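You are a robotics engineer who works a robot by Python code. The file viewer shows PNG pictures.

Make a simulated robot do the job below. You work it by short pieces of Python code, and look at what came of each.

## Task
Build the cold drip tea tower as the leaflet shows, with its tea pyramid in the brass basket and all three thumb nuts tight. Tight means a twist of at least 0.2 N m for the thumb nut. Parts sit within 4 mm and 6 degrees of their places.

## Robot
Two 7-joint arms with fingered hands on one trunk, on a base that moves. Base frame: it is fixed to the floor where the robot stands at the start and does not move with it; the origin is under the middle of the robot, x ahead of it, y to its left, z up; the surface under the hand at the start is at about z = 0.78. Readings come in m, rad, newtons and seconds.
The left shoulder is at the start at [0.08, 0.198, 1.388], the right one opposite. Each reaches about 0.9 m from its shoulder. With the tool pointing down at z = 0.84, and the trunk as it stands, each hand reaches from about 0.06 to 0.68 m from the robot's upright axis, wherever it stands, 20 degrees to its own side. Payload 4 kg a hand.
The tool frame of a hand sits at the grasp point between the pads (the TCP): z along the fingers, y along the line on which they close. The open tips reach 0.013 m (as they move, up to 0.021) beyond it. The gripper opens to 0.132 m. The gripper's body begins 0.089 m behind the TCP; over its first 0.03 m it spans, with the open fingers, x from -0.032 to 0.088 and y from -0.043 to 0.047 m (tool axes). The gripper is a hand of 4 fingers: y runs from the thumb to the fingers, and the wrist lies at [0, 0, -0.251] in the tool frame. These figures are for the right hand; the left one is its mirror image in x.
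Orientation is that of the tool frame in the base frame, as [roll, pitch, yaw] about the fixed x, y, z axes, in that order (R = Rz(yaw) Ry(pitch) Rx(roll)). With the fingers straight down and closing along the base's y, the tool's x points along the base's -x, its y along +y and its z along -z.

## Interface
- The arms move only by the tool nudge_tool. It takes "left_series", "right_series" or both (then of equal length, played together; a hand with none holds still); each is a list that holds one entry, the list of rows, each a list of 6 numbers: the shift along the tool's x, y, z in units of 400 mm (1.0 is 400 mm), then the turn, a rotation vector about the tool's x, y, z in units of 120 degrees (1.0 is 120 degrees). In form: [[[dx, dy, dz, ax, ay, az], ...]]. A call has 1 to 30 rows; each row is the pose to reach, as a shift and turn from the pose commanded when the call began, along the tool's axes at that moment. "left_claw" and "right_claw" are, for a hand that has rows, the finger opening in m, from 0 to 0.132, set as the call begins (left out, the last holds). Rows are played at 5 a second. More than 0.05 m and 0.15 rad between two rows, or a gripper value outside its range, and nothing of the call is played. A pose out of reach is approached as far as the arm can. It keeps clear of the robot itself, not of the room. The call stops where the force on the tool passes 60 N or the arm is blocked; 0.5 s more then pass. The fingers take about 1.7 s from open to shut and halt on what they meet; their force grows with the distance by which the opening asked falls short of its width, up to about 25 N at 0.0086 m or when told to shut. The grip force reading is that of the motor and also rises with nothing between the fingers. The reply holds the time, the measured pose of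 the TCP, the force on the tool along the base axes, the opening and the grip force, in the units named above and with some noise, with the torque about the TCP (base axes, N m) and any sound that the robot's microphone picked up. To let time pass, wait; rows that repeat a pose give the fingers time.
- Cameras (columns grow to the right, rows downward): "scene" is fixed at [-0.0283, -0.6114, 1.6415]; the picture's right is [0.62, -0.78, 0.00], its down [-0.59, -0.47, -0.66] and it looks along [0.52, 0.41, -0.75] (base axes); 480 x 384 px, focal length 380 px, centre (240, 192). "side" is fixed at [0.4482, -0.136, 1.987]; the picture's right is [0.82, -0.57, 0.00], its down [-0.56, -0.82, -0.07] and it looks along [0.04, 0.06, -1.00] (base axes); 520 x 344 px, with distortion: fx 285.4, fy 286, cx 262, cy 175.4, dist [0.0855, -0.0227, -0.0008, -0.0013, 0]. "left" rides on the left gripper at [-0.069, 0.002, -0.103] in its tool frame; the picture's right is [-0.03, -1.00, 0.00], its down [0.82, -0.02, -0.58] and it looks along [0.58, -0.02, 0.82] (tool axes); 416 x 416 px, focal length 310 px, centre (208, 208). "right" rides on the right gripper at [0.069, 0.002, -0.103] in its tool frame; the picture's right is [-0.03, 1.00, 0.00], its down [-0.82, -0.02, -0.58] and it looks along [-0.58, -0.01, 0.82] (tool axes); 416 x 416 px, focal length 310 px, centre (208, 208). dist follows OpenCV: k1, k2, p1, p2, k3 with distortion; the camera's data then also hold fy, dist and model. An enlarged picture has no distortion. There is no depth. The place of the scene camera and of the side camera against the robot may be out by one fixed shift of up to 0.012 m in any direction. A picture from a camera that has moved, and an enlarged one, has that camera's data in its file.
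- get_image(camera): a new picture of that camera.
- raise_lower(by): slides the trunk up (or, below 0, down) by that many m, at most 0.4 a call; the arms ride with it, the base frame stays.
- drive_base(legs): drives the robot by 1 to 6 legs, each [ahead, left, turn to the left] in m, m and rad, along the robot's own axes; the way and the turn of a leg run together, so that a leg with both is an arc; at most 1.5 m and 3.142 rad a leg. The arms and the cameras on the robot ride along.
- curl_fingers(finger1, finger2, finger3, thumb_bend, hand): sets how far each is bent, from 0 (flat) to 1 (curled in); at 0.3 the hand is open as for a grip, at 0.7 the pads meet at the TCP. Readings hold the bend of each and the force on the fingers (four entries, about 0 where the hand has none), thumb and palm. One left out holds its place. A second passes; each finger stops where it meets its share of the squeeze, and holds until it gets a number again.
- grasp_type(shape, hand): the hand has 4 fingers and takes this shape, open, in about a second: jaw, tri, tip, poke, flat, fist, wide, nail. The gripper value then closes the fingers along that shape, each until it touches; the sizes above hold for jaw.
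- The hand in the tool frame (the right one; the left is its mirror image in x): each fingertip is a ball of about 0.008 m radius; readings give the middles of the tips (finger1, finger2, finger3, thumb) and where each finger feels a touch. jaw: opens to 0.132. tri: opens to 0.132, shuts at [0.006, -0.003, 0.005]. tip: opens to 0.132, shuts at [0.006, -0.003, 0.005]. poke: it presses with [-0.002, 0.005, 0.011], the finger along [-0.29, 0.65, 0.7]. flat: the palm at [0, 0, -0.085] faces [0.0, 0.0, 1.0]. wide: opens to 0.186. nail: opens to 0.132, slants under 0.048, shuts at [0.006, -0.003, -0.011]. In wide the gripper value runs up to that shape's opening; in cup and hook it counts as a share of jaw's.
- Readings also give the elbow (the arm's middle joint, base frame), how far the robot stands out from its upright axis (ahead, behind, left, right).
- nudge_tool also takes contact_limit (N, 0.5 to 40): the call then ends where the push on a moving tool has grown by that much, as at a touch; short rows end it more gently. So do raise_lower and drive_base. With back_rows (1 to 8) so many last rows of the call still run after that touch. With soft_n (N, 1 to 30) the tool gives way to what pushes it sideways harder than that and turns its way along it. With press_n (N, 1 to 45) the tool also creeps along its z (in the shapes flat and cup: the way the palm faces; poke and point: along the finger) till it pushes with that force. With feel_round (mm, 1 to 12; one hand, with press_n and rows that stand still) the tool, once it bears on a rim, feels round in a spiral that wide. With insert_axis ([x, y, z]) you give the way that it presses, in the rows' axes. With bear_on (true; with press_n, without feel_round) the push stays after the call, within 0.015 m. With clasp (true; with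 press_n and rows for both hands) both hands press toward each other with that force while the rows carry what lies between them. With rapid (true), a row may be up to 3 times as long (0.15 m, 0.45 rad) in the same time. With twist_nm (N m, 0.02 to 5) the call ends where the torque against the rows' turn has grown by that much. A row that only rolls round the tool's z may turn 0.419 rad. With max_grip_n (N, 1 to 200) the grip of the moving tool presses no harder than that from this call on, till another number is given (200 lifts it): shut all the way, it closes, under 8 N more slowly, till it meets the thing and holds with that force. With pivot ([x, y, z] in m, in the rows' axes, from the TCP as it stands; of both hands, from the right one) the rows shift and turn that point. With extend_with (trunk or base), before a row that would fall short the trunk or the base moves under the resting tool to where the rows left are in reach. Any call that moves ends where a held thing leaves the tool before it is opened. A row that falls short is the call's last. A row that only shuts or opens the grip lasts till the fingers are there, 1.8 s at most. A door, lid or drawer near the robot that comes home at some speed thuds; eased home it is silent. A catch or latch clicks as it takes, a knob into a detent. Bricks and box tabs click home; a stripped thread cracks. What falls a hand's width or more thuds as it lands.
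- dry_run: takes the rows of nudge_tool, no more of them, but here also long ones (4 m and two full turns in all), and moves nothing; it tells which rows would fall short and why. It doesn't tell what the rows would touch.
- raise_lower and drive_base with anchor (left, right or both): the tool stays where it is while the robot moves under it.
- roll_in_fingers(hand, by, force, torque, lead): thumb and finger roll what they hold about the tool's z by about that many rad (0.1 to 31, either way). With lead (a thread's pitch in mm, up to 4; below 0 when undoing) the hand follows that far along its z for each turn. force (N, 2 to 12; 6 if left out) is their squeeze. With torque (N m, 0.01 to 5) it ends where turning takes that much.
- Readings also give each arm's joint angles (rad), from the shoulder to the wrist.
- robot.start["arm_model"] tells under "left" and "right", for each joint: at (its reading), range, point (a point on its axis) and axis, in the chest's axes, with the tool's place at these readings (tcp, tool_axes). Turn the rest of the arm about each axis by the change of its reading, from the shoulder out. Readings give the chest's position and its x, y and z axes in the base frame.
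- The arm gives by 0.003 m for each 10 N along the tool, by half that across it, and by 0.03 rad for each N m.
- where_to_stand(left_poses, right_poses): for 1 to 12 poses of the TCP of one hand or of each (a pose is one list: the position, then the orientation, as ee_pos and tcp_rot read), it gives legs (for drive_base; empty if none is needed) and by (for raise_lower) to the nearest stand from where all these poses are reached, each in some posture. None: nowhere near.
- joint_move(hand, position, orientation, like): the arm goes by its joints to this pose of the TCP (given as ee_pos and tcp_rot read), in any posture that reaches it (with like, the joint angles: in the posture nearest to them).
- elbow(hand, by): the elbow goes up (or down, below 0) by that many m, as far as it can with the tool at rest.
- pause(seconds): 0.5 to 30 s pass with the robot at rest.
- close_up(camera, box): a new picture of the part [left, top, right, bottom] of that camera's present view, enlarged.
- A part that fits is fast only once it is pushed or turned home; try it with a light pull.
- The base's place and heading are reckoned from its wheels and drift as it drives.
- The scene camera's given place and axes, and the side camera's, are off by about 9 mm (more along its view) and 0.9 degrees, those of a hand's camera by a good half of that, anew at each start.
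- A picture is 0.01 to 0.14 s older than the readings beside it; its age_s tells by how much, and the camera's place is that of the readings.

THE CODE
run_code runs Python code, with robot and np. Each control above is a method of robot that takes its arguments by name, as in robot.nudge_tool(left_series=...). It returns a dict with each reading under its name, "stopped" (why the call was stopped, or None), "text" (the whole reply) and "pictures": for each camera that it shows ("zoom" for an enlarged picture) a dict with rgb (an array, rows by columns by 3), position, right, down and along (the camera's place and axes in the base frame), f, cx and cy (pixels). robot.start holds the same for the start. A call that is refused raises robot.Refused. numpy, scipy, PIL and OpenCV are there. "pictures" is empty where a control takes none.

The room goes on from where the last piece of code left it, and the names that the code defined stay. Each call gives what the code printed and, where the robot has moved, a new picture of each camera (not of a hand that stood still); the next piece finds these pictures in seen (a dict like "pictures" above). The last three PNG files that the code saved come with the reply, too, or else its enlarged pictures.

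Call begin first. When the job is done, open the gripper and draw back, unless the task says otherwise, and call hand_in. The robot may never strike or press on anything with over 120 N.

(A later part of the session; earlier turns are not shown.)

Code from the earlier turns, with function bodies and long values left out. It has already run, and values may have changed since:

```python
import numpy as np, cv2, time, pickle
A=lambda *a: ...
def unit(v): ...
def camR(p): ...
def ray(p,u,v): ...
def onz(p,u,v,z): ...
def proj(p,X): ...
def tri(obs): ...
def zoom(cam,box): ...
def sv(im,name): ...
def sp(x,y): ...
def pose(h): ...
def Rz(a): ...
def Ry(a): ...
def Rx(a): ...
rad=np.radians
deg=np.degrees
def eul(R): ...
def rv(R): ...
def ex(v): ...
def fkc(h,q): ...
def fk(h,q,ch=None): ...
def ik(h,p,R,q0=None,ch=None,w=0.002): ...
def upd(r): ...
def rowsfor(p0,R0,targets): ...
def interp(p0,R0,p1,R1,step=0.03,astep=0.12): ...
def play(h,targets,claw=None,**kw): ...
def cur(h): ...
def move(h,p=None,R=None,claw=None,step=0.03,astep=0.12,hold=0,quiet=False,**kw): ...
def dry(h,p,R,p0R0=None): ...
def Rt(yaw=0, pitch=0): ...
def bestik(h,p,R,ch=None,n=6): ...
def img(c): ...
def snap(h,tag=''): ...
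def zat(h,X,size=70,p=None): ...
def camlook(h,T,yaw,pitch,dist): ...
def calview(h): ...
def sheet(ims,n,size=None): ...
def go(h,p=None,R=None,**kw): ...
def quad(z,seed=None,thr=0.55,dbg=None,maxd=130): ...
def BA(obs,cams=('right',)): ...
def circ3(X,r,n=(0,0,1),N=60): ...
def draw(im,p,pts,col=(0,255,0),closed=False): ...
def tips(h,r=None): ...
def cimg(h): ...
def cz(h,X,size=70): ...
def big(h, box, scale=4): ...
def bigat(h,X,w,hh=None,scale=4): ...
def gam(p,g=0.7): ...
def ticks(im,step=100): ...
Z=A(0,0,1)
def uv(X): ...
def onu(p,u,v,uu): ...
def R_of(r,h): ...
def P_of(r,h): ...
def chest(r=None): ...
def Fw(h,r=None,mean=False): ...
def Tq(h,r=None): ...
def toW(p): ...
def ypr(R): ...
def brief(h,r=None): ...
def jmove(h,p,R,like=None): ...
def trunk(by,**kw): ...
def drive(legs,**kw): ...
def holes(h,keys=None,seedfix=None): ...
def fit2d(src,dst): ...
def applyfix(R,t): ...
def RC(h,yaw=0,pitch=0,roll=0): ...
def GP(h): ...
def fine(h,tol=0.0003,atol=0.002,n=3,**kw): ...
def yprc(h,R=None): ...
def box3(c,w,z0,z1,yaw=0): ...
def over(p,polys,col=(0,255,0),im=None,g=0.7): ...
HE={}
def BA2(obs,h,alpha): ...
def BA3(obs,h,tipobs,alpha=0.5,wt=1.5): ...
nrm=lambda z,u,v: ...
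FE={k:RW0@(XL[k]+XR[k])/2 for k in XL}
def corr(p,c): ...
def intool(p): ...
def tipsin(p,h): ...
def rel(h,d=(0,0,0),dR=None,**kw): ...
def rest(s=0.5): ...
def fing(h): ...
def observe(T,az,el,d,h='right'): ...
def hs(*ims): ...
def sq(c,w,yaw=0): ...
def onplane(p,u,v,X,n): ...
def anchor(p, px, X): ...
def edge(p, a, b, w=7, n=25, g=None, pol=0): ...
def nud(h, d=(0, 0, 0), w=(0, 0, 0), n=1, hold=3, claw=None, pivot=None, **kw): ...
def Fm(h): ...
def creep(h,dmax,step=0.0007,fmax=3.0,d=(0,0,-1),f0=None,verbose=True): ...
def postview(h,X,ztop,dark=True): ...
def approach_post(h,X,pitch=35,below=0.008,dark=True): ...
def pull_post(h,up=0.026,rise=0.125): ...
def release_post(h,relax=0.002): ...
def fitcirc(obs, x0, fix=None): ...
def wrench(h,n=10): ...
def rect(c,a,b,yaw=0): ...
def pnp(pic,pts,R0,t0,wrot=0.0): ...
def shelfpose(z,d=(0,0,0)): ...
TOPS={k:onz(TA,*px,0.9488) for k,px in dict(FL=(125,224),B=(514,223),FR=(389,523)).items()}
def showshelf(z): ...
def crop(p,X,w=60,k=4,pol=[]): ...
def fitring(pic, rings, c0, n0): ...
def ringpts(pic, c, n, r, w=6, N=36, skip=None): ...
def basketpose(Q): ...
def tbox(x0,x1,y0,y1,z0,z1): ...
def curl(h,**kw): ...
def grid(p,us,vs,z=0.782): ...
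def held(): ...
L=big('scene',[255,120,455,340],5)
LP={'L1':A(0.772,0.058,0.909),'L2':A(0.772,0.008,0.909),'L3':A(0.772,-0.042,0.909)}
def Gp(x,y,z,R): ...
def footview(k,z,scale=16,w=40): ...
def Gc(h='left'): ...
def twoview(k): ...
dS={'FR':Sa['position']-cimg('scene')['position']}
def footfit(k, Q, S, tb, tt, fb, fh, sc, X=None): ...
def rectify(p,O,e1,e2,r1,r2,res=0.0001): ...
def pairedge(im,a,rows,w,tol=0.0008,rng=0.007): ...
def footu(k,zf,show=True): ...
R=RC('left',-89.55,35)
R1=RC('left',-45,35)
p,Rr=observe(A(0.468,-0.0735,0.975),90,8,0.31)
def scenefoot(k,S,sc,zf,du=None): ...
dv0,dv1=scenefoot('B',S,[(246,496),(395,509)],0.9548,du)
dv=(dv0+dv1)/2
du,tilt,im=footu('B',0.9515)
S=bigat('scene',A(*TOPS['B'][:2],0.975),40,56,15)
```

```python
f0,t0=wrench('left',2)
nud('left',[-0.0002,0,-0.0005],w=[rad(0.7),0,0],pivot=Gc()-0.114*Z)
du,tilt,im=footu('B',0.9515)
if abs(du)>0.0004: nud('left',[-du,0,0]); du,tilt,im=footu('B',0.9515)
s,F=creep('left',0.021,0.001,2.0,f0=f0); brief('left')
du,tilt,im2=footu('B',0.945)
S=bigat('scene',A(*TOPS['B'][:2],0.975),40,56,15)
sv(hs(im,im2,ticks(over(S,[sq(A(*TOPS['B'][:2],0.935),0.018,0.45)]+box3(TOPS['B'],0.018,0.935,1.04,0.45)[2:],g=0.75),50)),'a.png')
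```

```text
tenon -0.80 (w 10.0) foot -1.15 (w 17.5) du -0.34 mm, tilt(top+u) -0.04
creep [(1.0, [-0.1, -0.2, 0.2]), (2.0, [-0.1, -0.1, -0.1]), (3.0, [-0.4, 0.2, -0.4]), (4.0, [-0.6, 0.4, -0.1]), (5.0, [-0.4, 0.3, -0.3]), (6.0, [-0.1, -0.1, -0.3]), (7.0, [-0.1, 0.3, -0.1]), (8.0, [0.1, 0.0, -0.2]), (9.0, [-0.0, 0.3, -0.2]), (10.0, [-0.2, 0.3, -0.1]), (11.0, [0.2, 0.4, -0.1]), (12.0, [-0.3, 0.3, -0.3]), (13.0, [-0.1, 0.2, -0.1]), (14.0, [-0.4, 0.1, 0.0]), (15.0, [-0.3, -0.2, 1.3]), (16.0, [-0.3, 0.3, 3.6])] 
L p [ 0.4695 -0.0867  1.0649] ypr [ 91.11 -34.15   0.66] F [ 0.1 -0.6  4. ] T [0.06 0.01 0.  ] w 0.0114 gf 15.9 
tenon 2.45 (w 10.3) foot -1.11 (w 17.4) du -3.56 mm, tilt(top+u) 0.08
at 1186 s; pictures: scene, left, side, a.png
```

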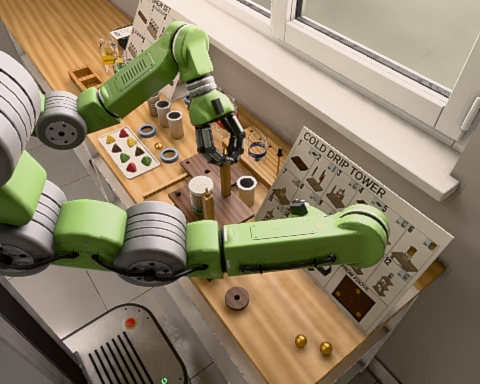

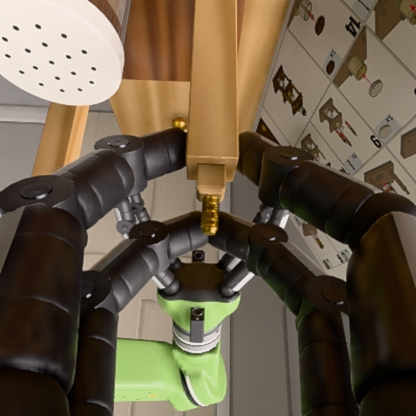

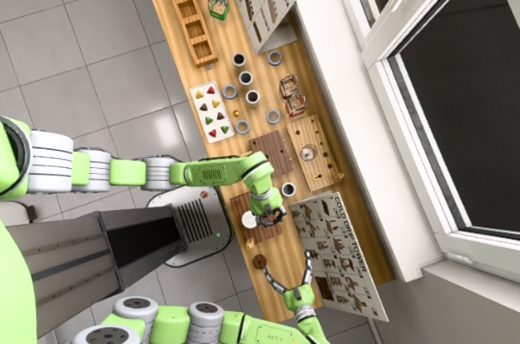

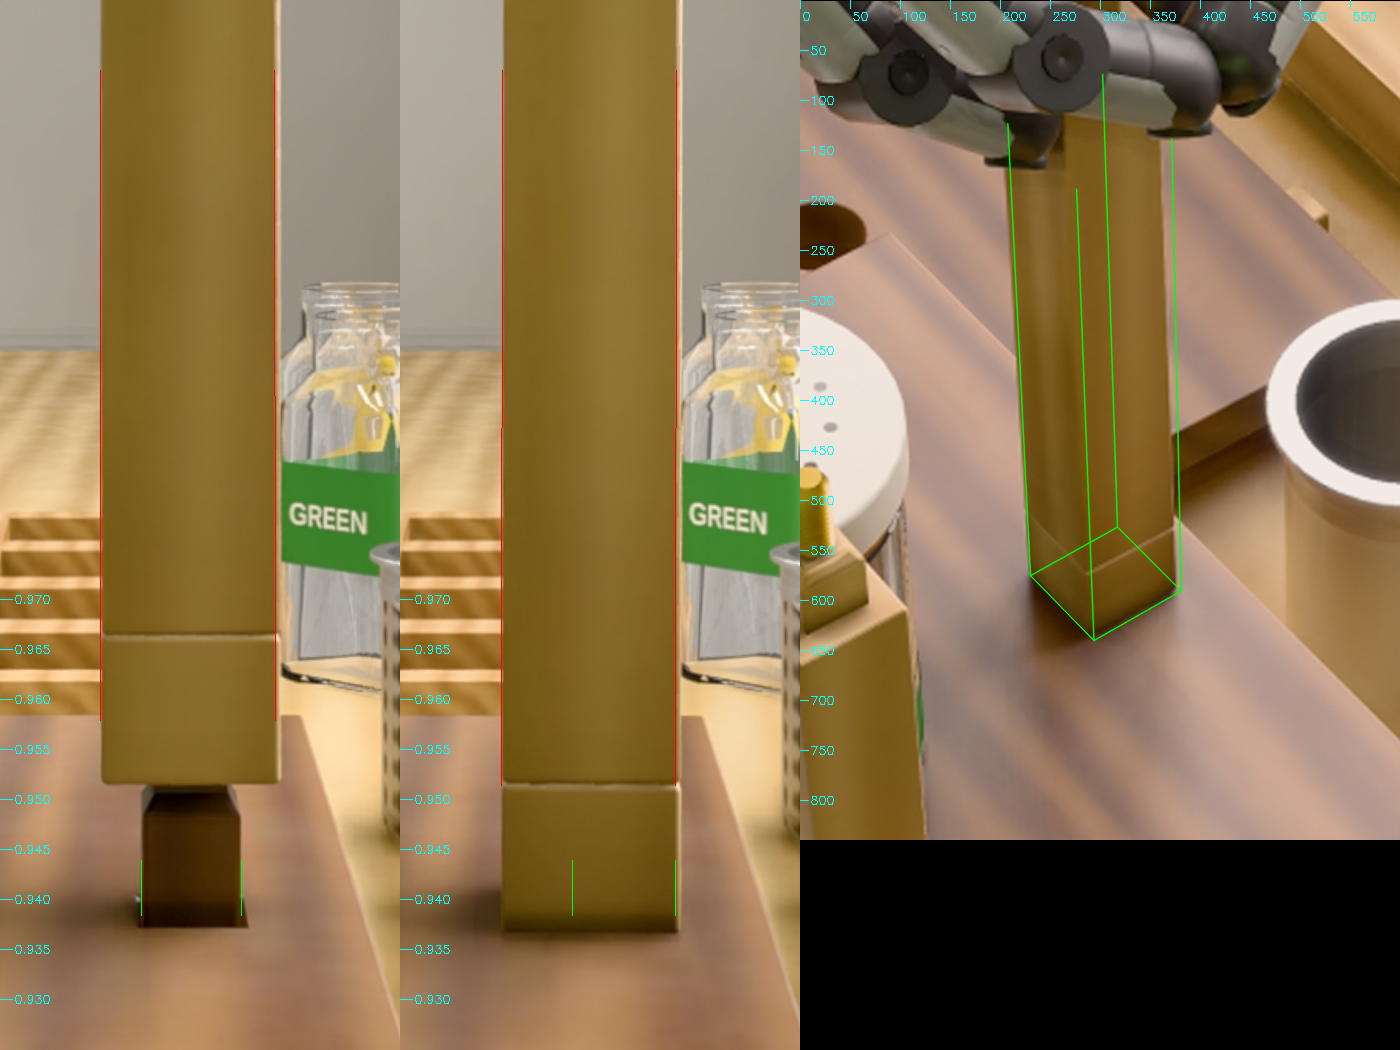

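```python
release_post('left')
go('left',cur('left')[0]+A(0.02,0.02,0.03),step=0.02,quiet=True)
p,Rr=observe(A(0.372,-0.0025,0.975),78,8,0.39); print(p,yprc('right',Rr))
go('right',p,Rr,step=0.03)
R1=RC('left',-45,35)
go('left',A(0.58,-0.01,1.16),R1,step=0.035,quiet=True)
go('left',A(0.66,-0.02,1.15),RC('left',0,35),step=0.035,quiet=True)
trunk(1.28-chest()[0][2]); brief('right')
go('left',A(0.715,-0.039,0.99),RC('left',0,35),claw=0.028,step=0.02,quiet=True)
LP['L3']=A(0.7722,-0.039,0.909)
approach_post('left',LP['L3'],dark=False)
```

```text
L p [ 0.4692 -0.0632  1.128 ] ypr [ 91.   -34.15   0.78] F [-0.9  0.1  0.2] T [0.01 0.01 0.01] w 0.0369 gf 0.1 
[ 0.3139 -0.259   1.0087] [78.  46.7  0. ]
Traceback (most recent call last):
  File "code152", line 4, in <module>
    go('right',p,Rr,step=0.03)
    ~~^^^^^^^^^^^^^^^^^^^^^^^^
  File "code13", line 6, in go
    raise RuntimeError('DRY: '+t)
RuntimeError: DRY: right hand would fall short: row 3, 4 (row 3: the arm would meet the robot's body; short by 0.013 m and 0.017 rad; no clear posture reaches the last pose from here; it does with the base -0.071 m ahead and 0.071 to the left; it does with the tool turned by [-0.087, -0.157, -0.192] rad about the base axes; with extend_with the robot looks for a place from which the rows are in reach)
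right fingertips at the last pose, as now bent (base frame): [[0.171, -0.302, 0.993], [0.181, -0.28, 1.019], [0.314, -0.346, 1.02], [0.304, -0.368, 0.993]]
at 1192 s; pictures: scene, left, side
```

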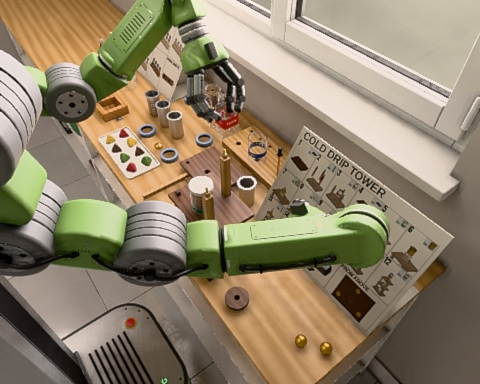

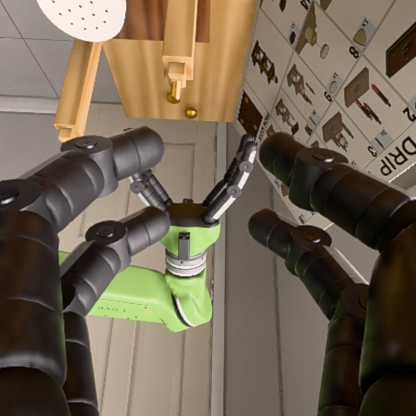

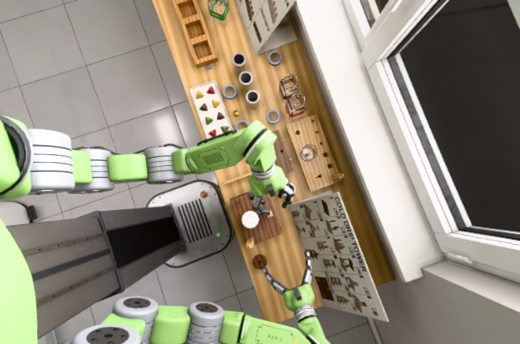

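```python
ok=None
for (x,y,yaw) in [(0.315,-0.30,92),(0.315,-0.34,90),(0.31,-0.38,88),(0.31,-0.42,85)]:
    p=A(x,y,1.0); Rr=RC('right',yaw,47); t=dry('right',p,Rr); print(x,y,yaw,t[:90].split('\n')[0])
    if 'every row' in t and ok is None: ok=(p,Rr)
if ok: go('right',*ok,step=0.03)
R1=RC('left',-45,35)
go('left',A(0.58,-0.01,1.16),R1,step=0.035,quiet=True)
go('left',A(0.66,-0.02,1.15),RC('left',0,35),step=0.035,quiet=True)
trunk(1.28-chest()[0][2]); brief('right')
go('left',A(0.715,-0.039,0.99),RC('left',0,35),claw=0.028,step=0.02,quiet=True)
LP['L3']=A(0.7722,-0.039,0.909)
approach_post('left',LP['L3'],dark=False)
```

```text
0.315 -0.3 92 right hand would fall short: row 4 (row 4: joint 3, 6 at its end (1 is at the shoulder); s
0.315 -0.34 90 right hand would fall short: row 4 (row 4: joint 3, 6 at its end (1 is at the shoulder); s
0.31 -0.38 88 right hand would fall short: row 4 (row 4: joint 3, 4, 6 at its end (1 is at the shoulder)
0.31 -0.42 85 right hand would fall short: row 5 (row 5: joint 4, 6 at its end (1 is at the shoulder); s
chest [ 0.0037 -0.0065  1.2807] None
R p [ 0.4656 -0.2557  0.862 ] ypr [89.91 46.75 -0.09] F [-0.7  0.7  0.8] T [ 0.    0.03 -0.02] w 0.1317 gf 0.0 
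post v (low,top) -0.03960704160760306 -0.03928268403958746 width 0.017964293496973205 0.018055093953485403 grip [ 0.7629 -0.0392  0.9164]
move [ 0.0093 -0.0001 -0.0154]
L p [ 0.7841 -0.04    0.9146] ypr [179.98 -35.07  -0.21] F [-0.2 -0.3  0.1] T [-0.01 -0.01 -0.01] w 0.0278 gf 0.1 
post v (low,top) -0.03917761198475706 -0.039037188461925006 width 0.01764477603048589 0.01817458918267592 grip [ 0.7724 -0.0401  0.9004]
at 1207 s; pictures: scene, right, left, side, a.png
```

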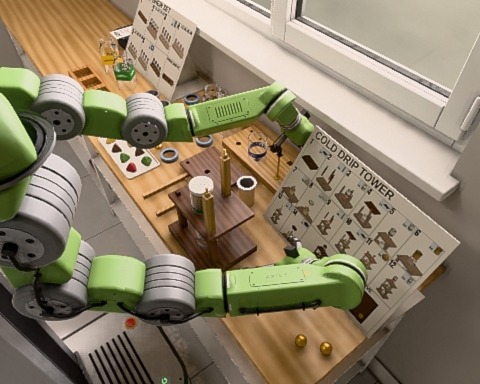

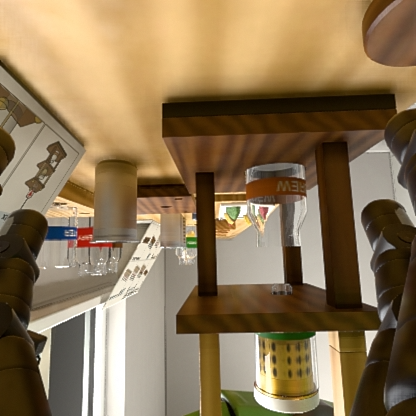

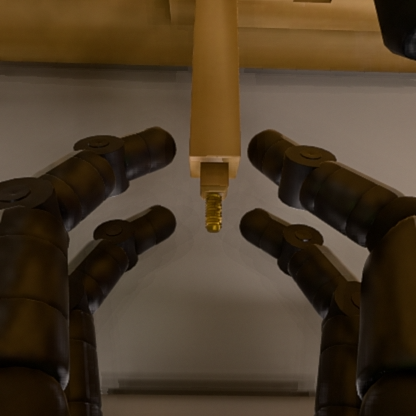

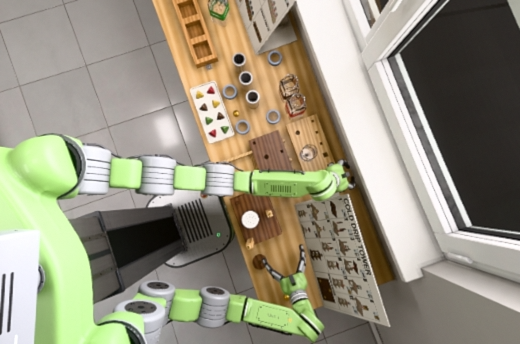

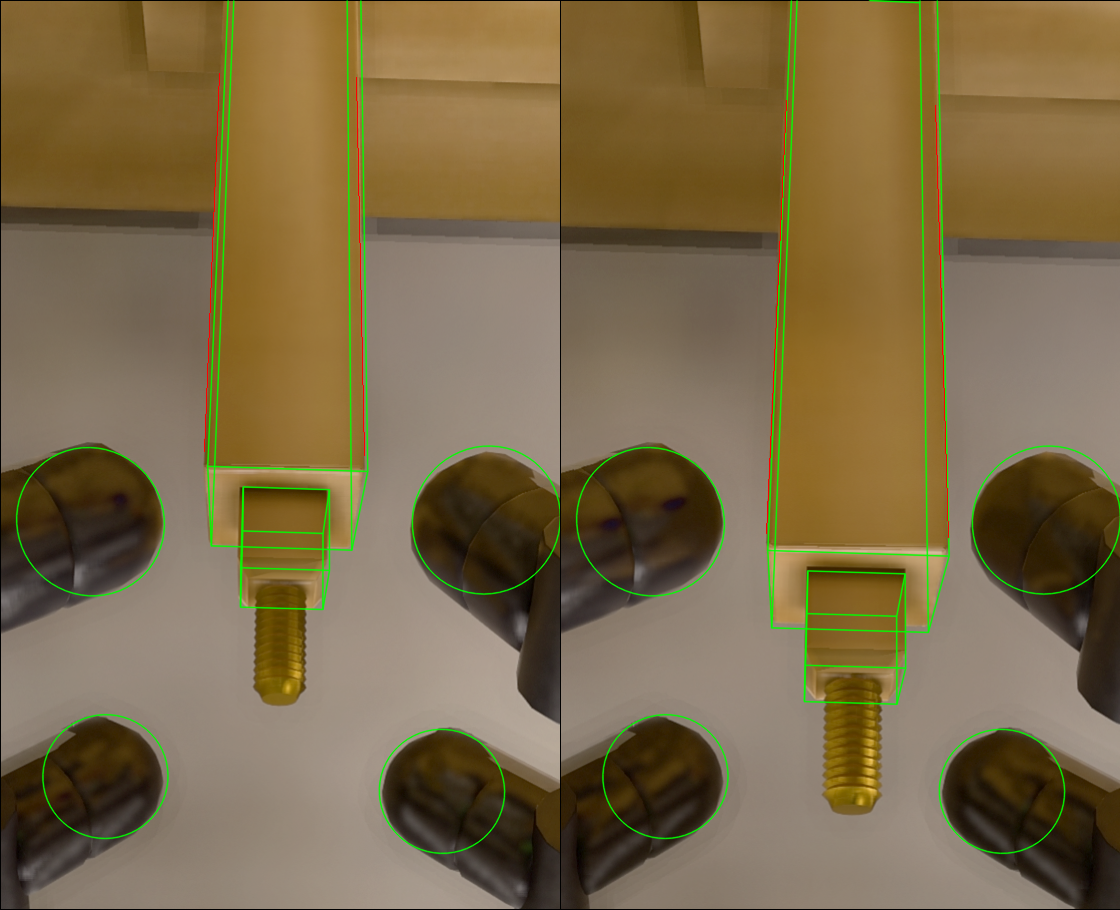

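```python
L2=big('scene',[245,90,475,350],4); sv(ticks(gam(L2,0.9),50),'a.png')
D2=big('side',[280,150,400,335],5); sv(ticks(gam(D2,0.9),50),'b.png')
print(wrench('left',3))
st=corr(robot.start['pictures']['scene'],'scene')
```

```text
(array([ 0.0072,  0.0259, -0.0433]), array([ 0.013 , -0.0242,  0.0167]))
at 1208 s; pictures: scene, side, a.png, b.png
```

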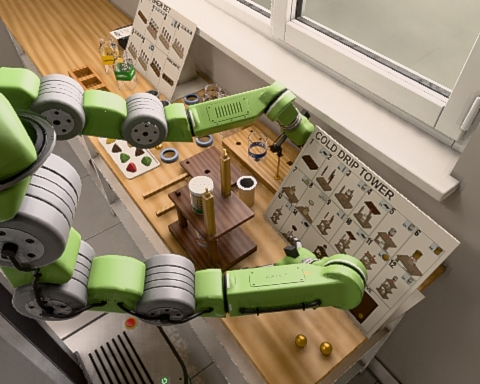

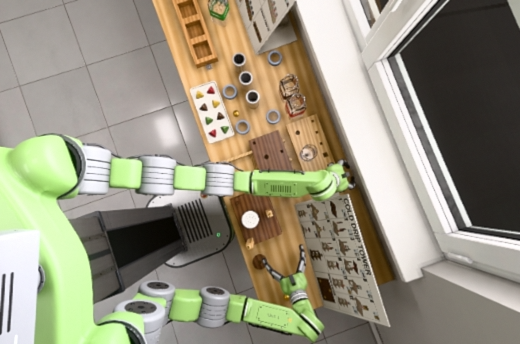

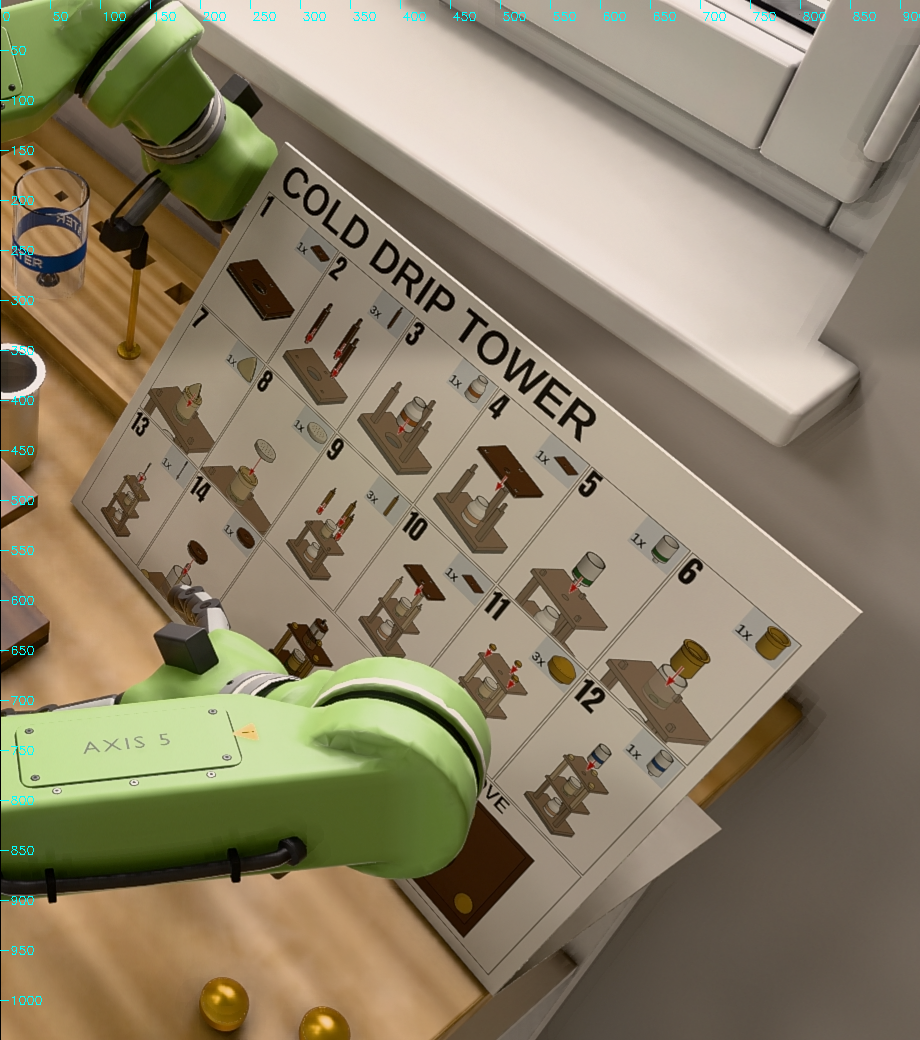

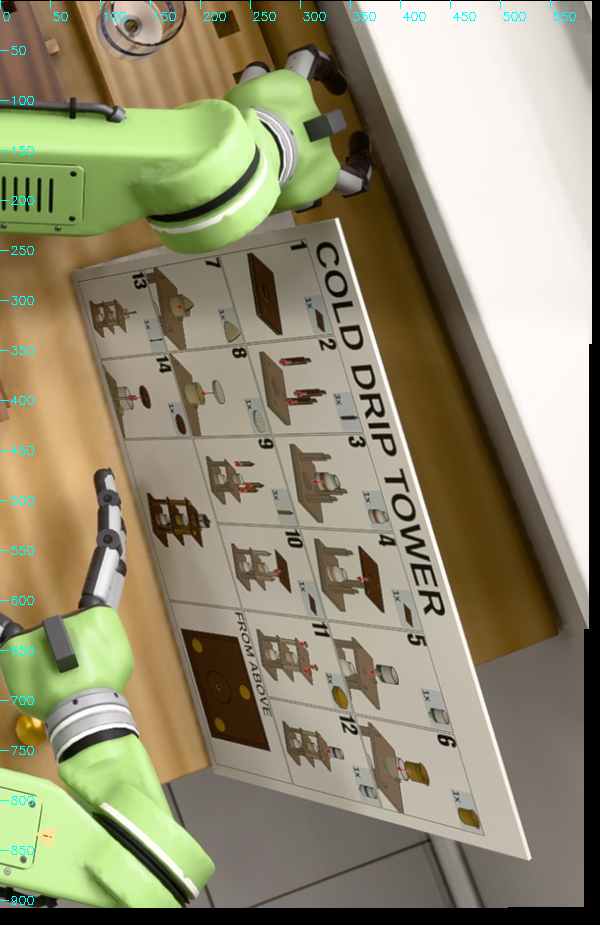

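```python
old=[onz(L,247,33,1.046),onz(L,993,587,1.046),onz(L,559,1085,0.783),onz(L,0,497,0.783)]
new=[onz(L2,287,142,1.046),onz(L2,862,611,1.046),onz(L2,490,995,0.783),onz(L2,72,505,0.783)]
for a,b in zip(old,new): print(a,b,(b-a)[:2]*1e3)
R_,t_,th,res=fit2d(old,new); c=A(0.63,-0.2975,0); print(deg(th),R_@c+t_-c,res)
print('base corner',onz(L2,720,828,0.783),onz(L,822,856,0.783), 'table end',onz(L2,800,712,0.782),onz(L2,440,1035,0.782))
```

```text
[ 0.7042 -0.085   1.046 ] [ 0.7322 -0.1005  1.046 ] [ 28.0776 -15.4953]
[ 0.7003 -0.5053  1.046 ] [ 0.6997 -0.5203  1.046 ] [ -0.605  -15.0131]
[ 0.5477 -0.5053  0.783 ] [ 0.5459 -0.5089  0.783 ] [-1.832  -3.6088]
[ 0.5542 -0.0872  0.783 ] [ 0.5799 -0.0921  0.783 ] [25.6832 -4.9033]
-3.8731437818371943 [ 0.0127 -0.01    0.    ] [[-0.0012  0.    ]
 [-0.0009  0.0008]
 [ 0.0007 -0.0003]
 [ 0.0014 -0.0004]]
base corner [ 0.7388 -0.5259  0.783 ] [ 0.741  -0.5082  0.783 ] table end [ 0.8511 -0.5082  0.782 ] [ 0.5066 -0.5068  0.782 ]
at 1208 s; pictures: none, as the robot has not moved
```

```python
nud('left',[0,0.001,-0.0005])
r=move('left',claw=0.006,hold=3); fing('left')
assert 0.009<r['left_grip_width']<0.02 and r['left_finger_force']>8
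r=rel('left',[0,0.0,0.030],step=0.005,contact_limit=6); assert not r['stopped']
r=rel('left',[-0.018,0.045,0.008],step=0.008,contact_limit=3); assert not r['stopped']
go('left',cur('left')[0]+A(-0.007,0.01,0.125),step=0.02)
go('left',A(0.68,0.04,1.085),step=0.03,quiet=True)
trunk(1.42-chest()[0][2])
R=RC('left',-89.55,35); R1=RC('left',-45,35)
go('left',Gp(0.58,0.07,1.16,R1),R1,step=0.03,quiet=True)
go('left',Gp(0.42,0.06,1.11,R),R,step=0.03)
L3_=big('scene',[245,90,475,350],4); print([ (onz(L3_,*q,z)).round(4) for q,z in [((287,142),1.046)]])
sv(ticks(gam(L3_,0.9),50),'a.png')
print(dry('left',Gp(0.372,-0.003,1.07,R),R)[:200])
```

```text
L p [ 0.7842 -0.0392  0.9157] ypr [179.98 -35.07  -0.21] F [ 0.3 -0.5 -1. ] T [-0.04 -0.01  0.  ] w 0.0133 gf 22.2 
  ff [21.1, 0.0, 0.0, 0.1, 21.2, 0.0] tips [[-0.018, 0.0144, 0.0035], [0.0185, 0.0049, 0.0015], [0.0185, -0.0051, 0.0009], [-0.0189, -0.0131, 0.0042]] {'left_touch': [[-0.0175, 0.0098, 0.0046], None, None, [-0.0186, -0.0077, 0.0043]]}
L p [ 0.785  -0.0379  0.9467] ypr [179.92 -35.12  -0.21] F [ 0.3 -0.9  0.5] T [ 0.02  0.   -0.03] w 0.0131 gf 21.4 
L p [0.7647 0.0074 0.9522] ypr [179.92 -35.12  -0.21] F [-0.4 -0.1 -1. ] T [0. 0. 0.] w 0.0131 gf 21.5 
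L p [0.7587 0.0161 1.0789] ypr [179.98 -35.07  -0.21] F [-0.2 -0.3  0.3] T [ 0.02 -0.01  0.  ] w 0.0131 gf 21.4 
chest [ 0.0047 -0.0075  1.417 ] None
L p [0.422  0.0497 1.1249] ypr [ 90.31 -34.95  -0.03] F [-0.2 -0.1  0. ] T [0.02 0.01 0.  ] w 0.0131 gf 21.6 
[array([ 0.7322, -0.1005,  1.046 ])]
every row is in reach
left fingertips at the last pose, as now bent (base frame): [[0.348, -0.091, 1.07], [0.35, -0.12, 1.094], [0.359, -0.122, 1.094], [0.374, -0.096, 1.07]]
at 1225 s; pictures: scene, right, left, side, a.png
```

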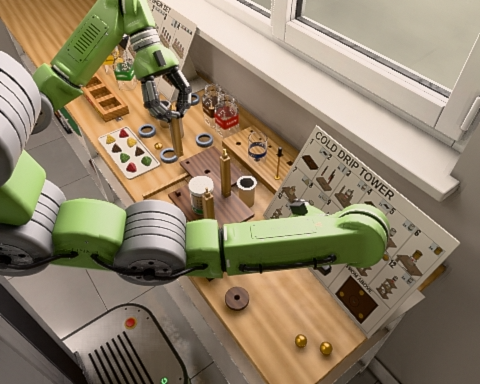

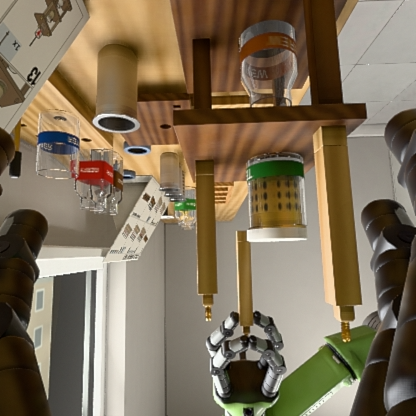

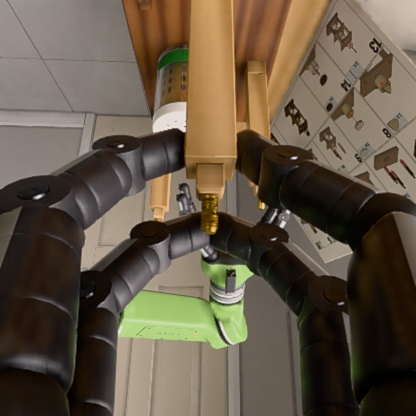

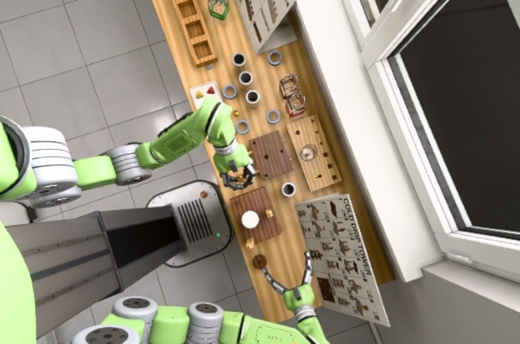

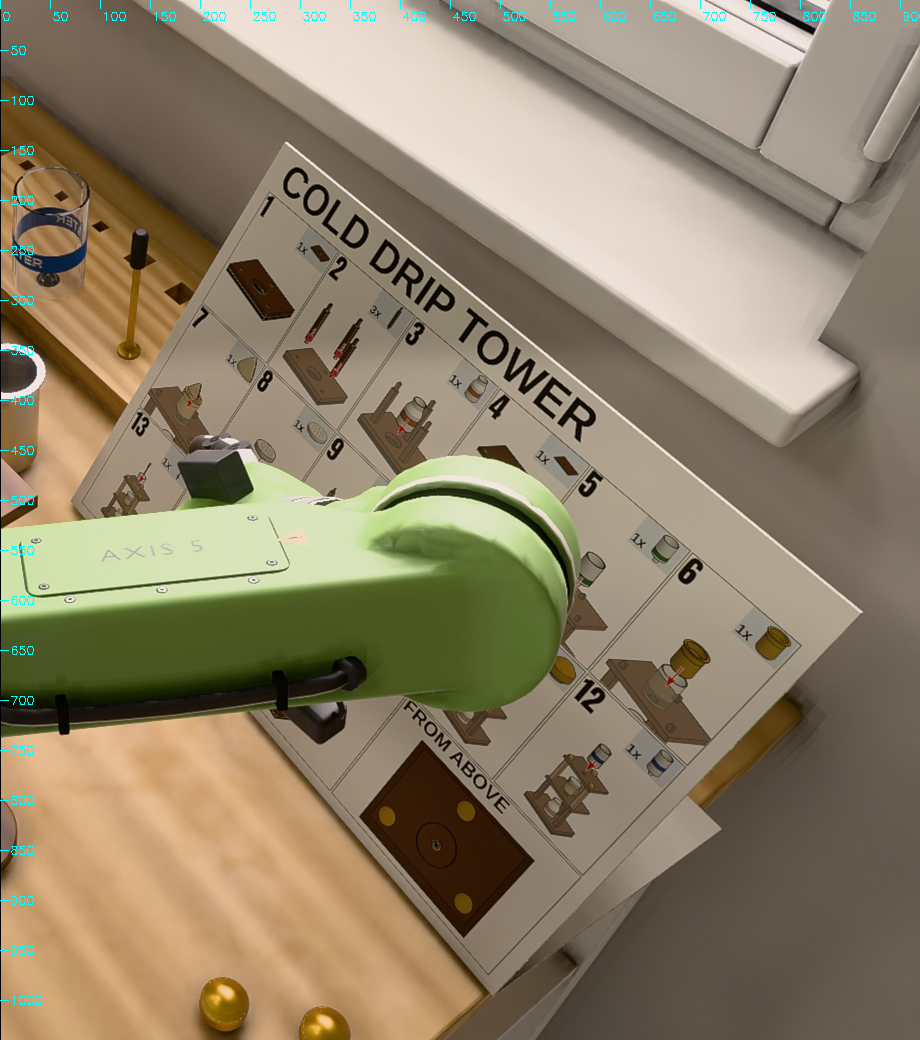

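```python
c=[]
for (x,y,z,yaw,pit) in [(0.32,-0.30,0.97,70,35),(0.32,-0.34,0.97,70,40),(0.31,-0.38,0.97,65,40),(0.33,-0.34,0.95,62,45),(0.30,-0.42,0.96,65,40),(0.33,-0.30,0.95,65,45)]:
    p=A(x,y,z); Rr=RC('right',yaw,pit); t=dry('right',p,Rr); cam=p+Rr@HE['right'][0]; d=A(0.372,-0.0025,0.945)-cam; dc=(Rr@HE['right'][1]).T@d
    print(x,y,z,yaw,pit,'cam',cam,'u at FR',0.381-(0.381-cam[0])*0.143/(-0.0025-cam[1]),'px',(208+310*dc[:2]/dc[2]).round(),t[:70].split('\n')[0])
```

```text
0.32 -0.3 0.97 70 35 cam [ 0.2781 -0.4086  1.0151] u at FR 0.3447584256120062 px [252. 262.] every row is in reach
0.32 -0.34 0.97 70 40 cam [ 0.2769 -0.4519  1.0048] u at FR 0.347868667007316 px [257. 246.] every row is in reach
0.31 -0.38 0.97 65 40 cam [ 0.2573 -0.4877  1.0048] u at FR 0.344540701892295 px [278. 249.] every row is in reach
0.33 -0.34 0.95 62 45 cam [ 0.2705 -0.4471  0.9742] u at FR 0.3454619150168304 px [298. 238.] every row is in reach
0.3 -0.42 0.96 65 40 cam [ 0.2473 -0.5277  0.9948] u at FR 0.3445947190132961 px [278. 258.] every row is in reach
0.33 -0.3 0.95 65 45 cam [ 0.2762 -0.4101  0.9742] u at FR 0.34422823150690707 px [278. 237.] every row is in reach
at 1225 s; pictures: scene, side
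```

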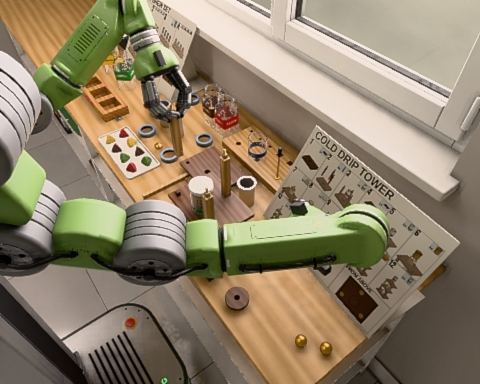

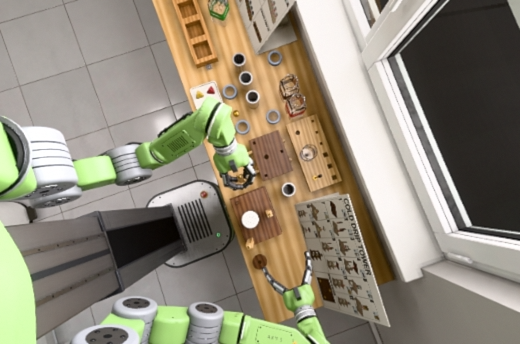

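```python
go('right',A(0.325,-0.30,0.955),RC('right',68,44),step=0.03)
R=RC('left',-89.55,35)
go('left',Gp(0.372,0.02,1.095,R),R,step=0.02,quiet=True)
go('left',Gp(0.372,-0.0035,1.085,R),R,step=0.012,quiet=True)
r=rel('left',[0,0,-0.014],step=0.005,contact_limit=2.5); rest(0.5)
def footg(k,zf):
    X=FE[k]; Q=bigat('right',A(X[0],X[1],0.985),70,110,6)
    d=X-Q['position']; d[2]=0; d=unit(d); e1=A(d[1],-d[0],0); an=np.arctan2(d[1],d[0])-rad(0.45); ww=abs(np.cos(an))+abs(np.sin(an))
    imP,a,b=rectify(Q,A(X[0],X[1],0),e1,Z,(-0.02,0.02),(0.925,1.03))
    t,tw=pairedge(imP,a,(b>0.9385)&(b<0.943),0.0098*ww,0.0006,0.004)
    f,fw=pairedge(imP,a,(b>zf+0.003)&(b<zf+0.010),0.0178*ww); h_,hw=pairedge(imP,a,(b>1.018)&(b<1.028),0.0178*ww)
    tilt=deg(np.arctan2(h_-f,1.023-zf-0.0065)); f0_=f-np.tan(rad(tilt))*0.0065
    print('e1',e1[:2],'tenon %.2f (w %.1f) foot %.2f (w %.1f) d %.2f mm, tilt %.2f'%(t*1e3,tw*1e3,f0_*1e3,fw*1e3,(f0_-t)*1e3,tilt))
    im=gam(imP,0.75).copy(); X_=lambda u:int((u-a[0])/1e-4); Y_=lambda z:int((b[0]-z)/1e-4)
    for s in (-1,1):
        cv2.line(im,(X_(t+s*tw/2),Y_(0.9385)),(X_(t+s*tw/2),Y_(0.944)),(0,255,0),1)
        cv2.line(im,(X_(f+s*fw/2),Y_(zf+0.0065)),(X_(h_+s*hw/2),Y_(1.023)),(255,0,0),1)
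    for z in np.arange(0.93,0.975,0.005): cv2.line(im,(0,Y_(z)),(12,Y_(z)),(0,255,255),1); cv2.putText(im,'%.3f'%z,(14,Y_(z)+4),0,0.4,(0,255,255),1)
    return f0_-t,tilt,im,e1
du,tilt,im,e1=footg('FL',0.957)
S=bigat('scene',A(*TOPS['FL'][:2],0.975),40,56,15)
sv(hs(im,ticks(over(S,box3(TOPS['FL'],0.010,0.935,0.9488,0.45),g=0.75),50)),'a.png')
```

```text
R p [ 0.3238 -0.3001  0.9561] ypr [68.02 44.18 -0.21] F [-0.  -0.6 -0.2] T [0. 0. 0.] w 0.1317 gf 0.2 
L p [ 0.3732 -0.0154  1.0854] ypr [ 90.59 -35.12   0.09] F [ 0.1 -0.2 -1. ] T [ 0.   -0.01  0.  ] w 0.0131 gf 21.3 
e1 [ 0.973  -0.2308] tenon -0.80 (w 11.8) foot -0.98 (w 20.9) d -0.18 mm, tilt 0.29
at 1231 s; pictures: scene, right, left, side, a.png
```

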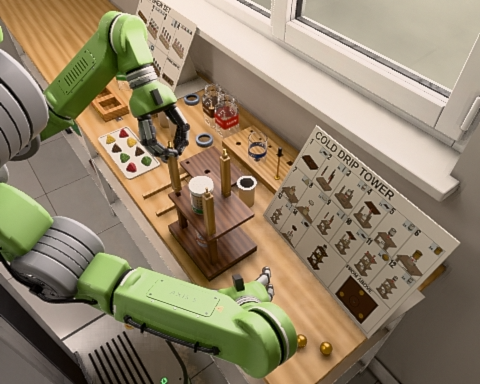

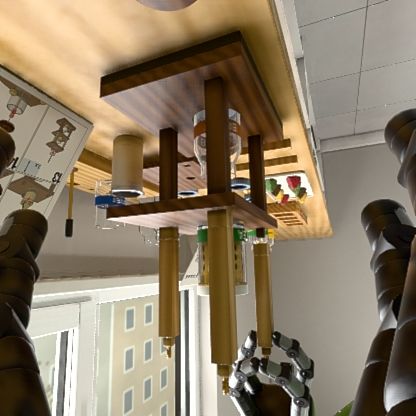

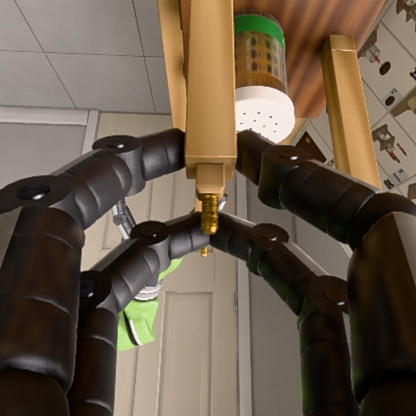

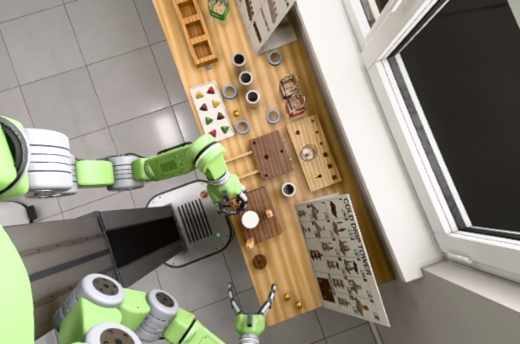

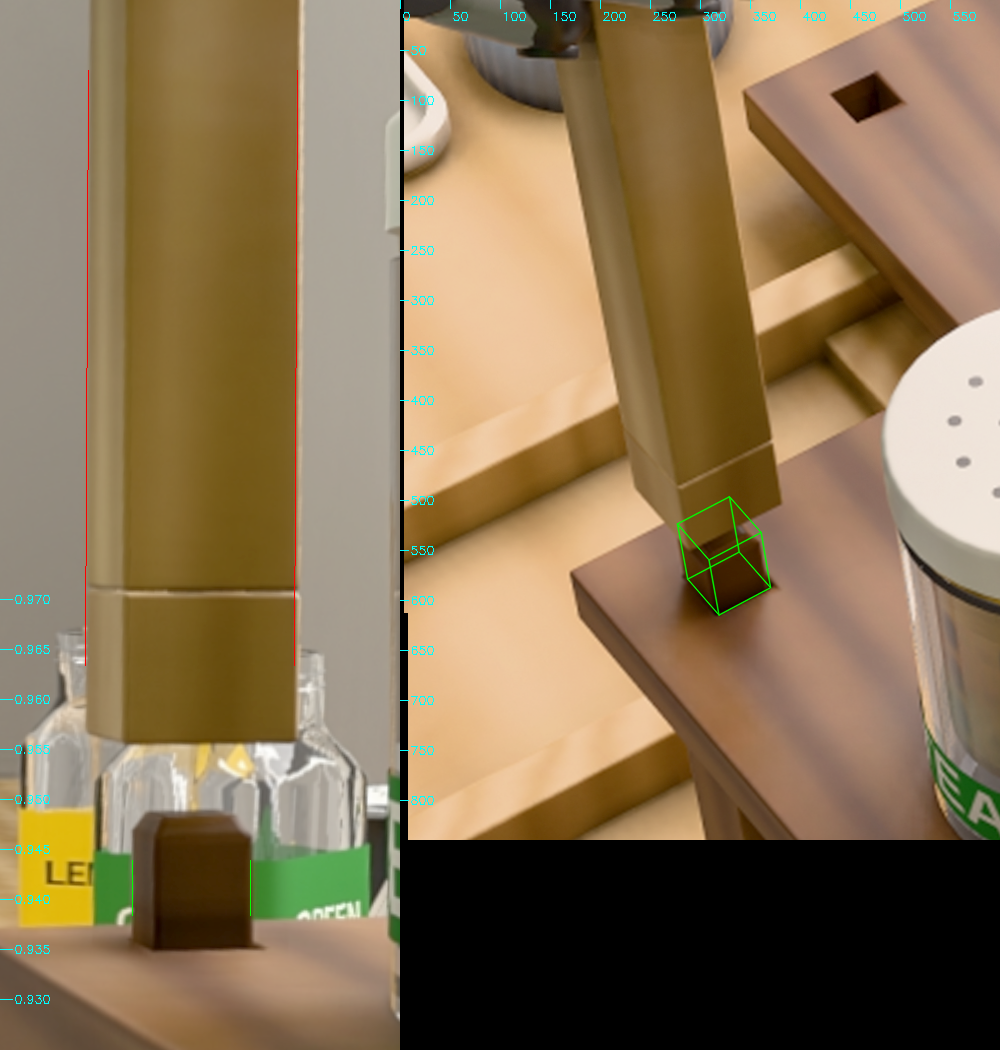

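```python
dS['FL']=A(0,0,0)
cs=[onz(S,*q,0.956) for q in [(235-1,487),(381-1,503)]]; off=(cs[0]+cs[1])/2-TOPS['FL']; print(off*1e3,'along e1',off@e1*1e3)
off[2]=0; off=off+e1*(du-off@e1)*0.7
nud('left',[-off[0],-off[1],-0.005],w=[rad(0.3),-rad(0.2),0],pivot=Gc()-0.114*Z,n=2)
f0,t0=wrench('left',2)
du,tilt,im,e1=footg('FL',0.952)
S=bigat('scene',A(*TOPS['FL'][:2],0.975),40,56,15)
sv(hs(im,ticks(over(S,[sq(A(*TOPS['FL'][:2],0.9515),0.018,0.45)]+box3(TOPS['FL'],0.018,0.9515,1.04,0.45)[2:],g=0.75),50)),'a.png')
```

```text
[-0.4932  1.4575  7.2   ] along e1 -0.8161970421465216
e1 [ 0.973  -0.2308] tenon -0.80 (w 11.8) foot -0.92 (w 21.0) d -0.12 mm, tilt 0.18
at 1233 s; pictures: scene, left, side, a.png
```

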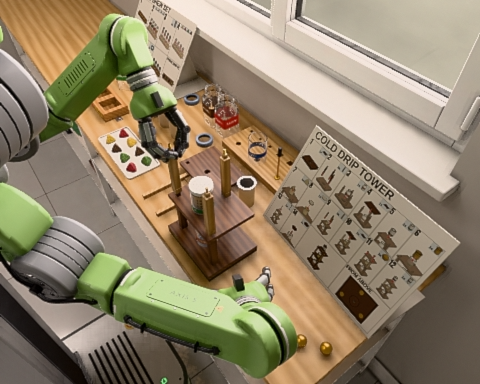

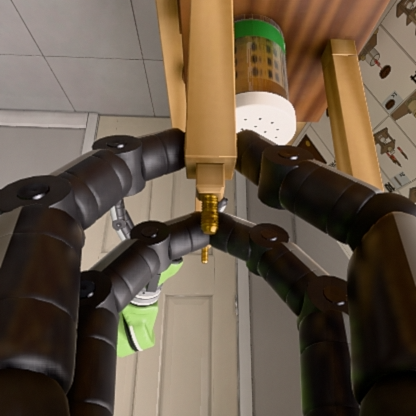

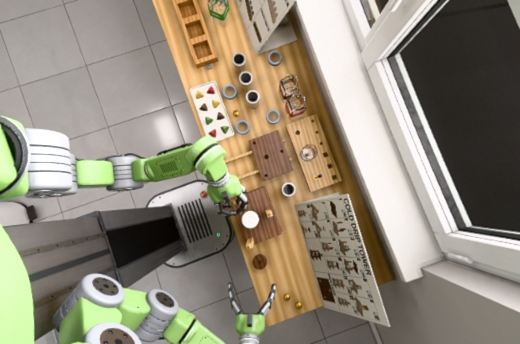

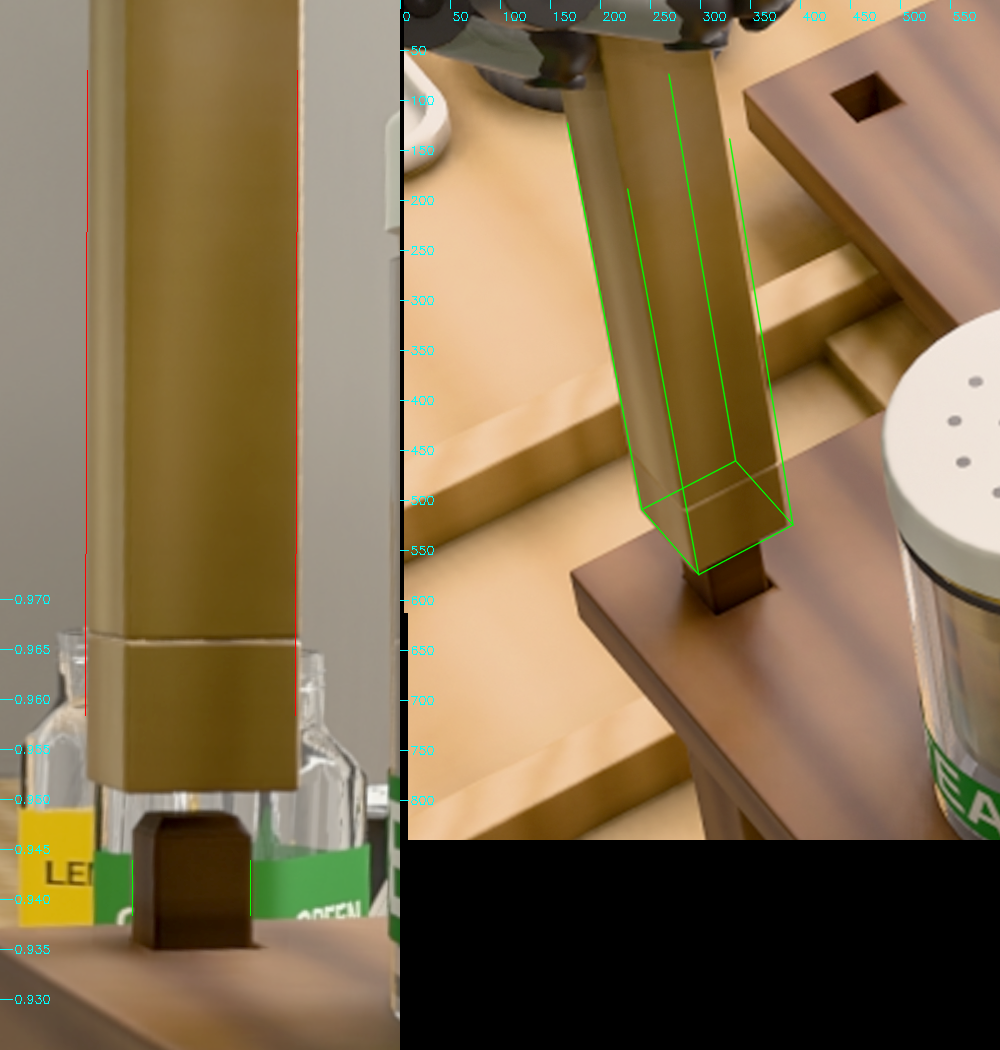

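```python
s,F=creep('left',0.021,0.001,2.0,f0=f0); brief('left')
du,tilt,im2,e1=footg('FL',0.945)
S=bigat('scene',A(*TOPS['FL'][:2],0.975),40,56,15)
sv(hs(im2,ticks(over(S,[sq(A(*TOPS['FL'][:2],0.935),0.018,0.45)]+box3(TOPS['FL'],0.018,0.935,1.04,0.45)[2:],g=0.75),50)),'a.png')
```

```text
creep [(1.0, [0.1, -0.2, 0.0]), (2.0, [0.2, 0.1, -0.0]), (3.0, [0.0, -0.3, 0.4]), (4.0, [-0.1, -0.2, 0.2]), (5.0, [0.3, -0.1, 0.2]), (6.0, [0.1, -0.1, 0.0]), (7.0, [0.5, -0.3, 0.2]), (8.0, [0.2, -0.3, -0.1]), (9.0, [0.0, -0.0, -0.2]), (10.0, [-0.1, -0.1, 0.1]), (11.0, [0.2, -0.1, 0.3]), (12.0, [-0.0, -0.1, 0.1]), (13.0, [-0.2, -0.1, 0.2]), (14.0, [0.1, 0.1, -0.3]), (15.0, [0.3, 0.1, 0.2]), (16.0, [0.2, -0.1, 1.4]), (17.0, [-0.1, -0.2, 3.7])] 
L p [ 0.3736 -0.0155  1.0647] ypr [ 90.42 -34.66  -0.26] F [-0.1  0.2  3.7] T [ 0.04 -0.02  0.01] w 0.013 gf 21.5 
e1 [ 0.9729 -0.2311] tenon 3.45 (w 12.3) foot -0.83 (w 21.0) d -4.28 mm, tilt 0.28
at 1250 s; pictures: scene, left, side, a.png
```

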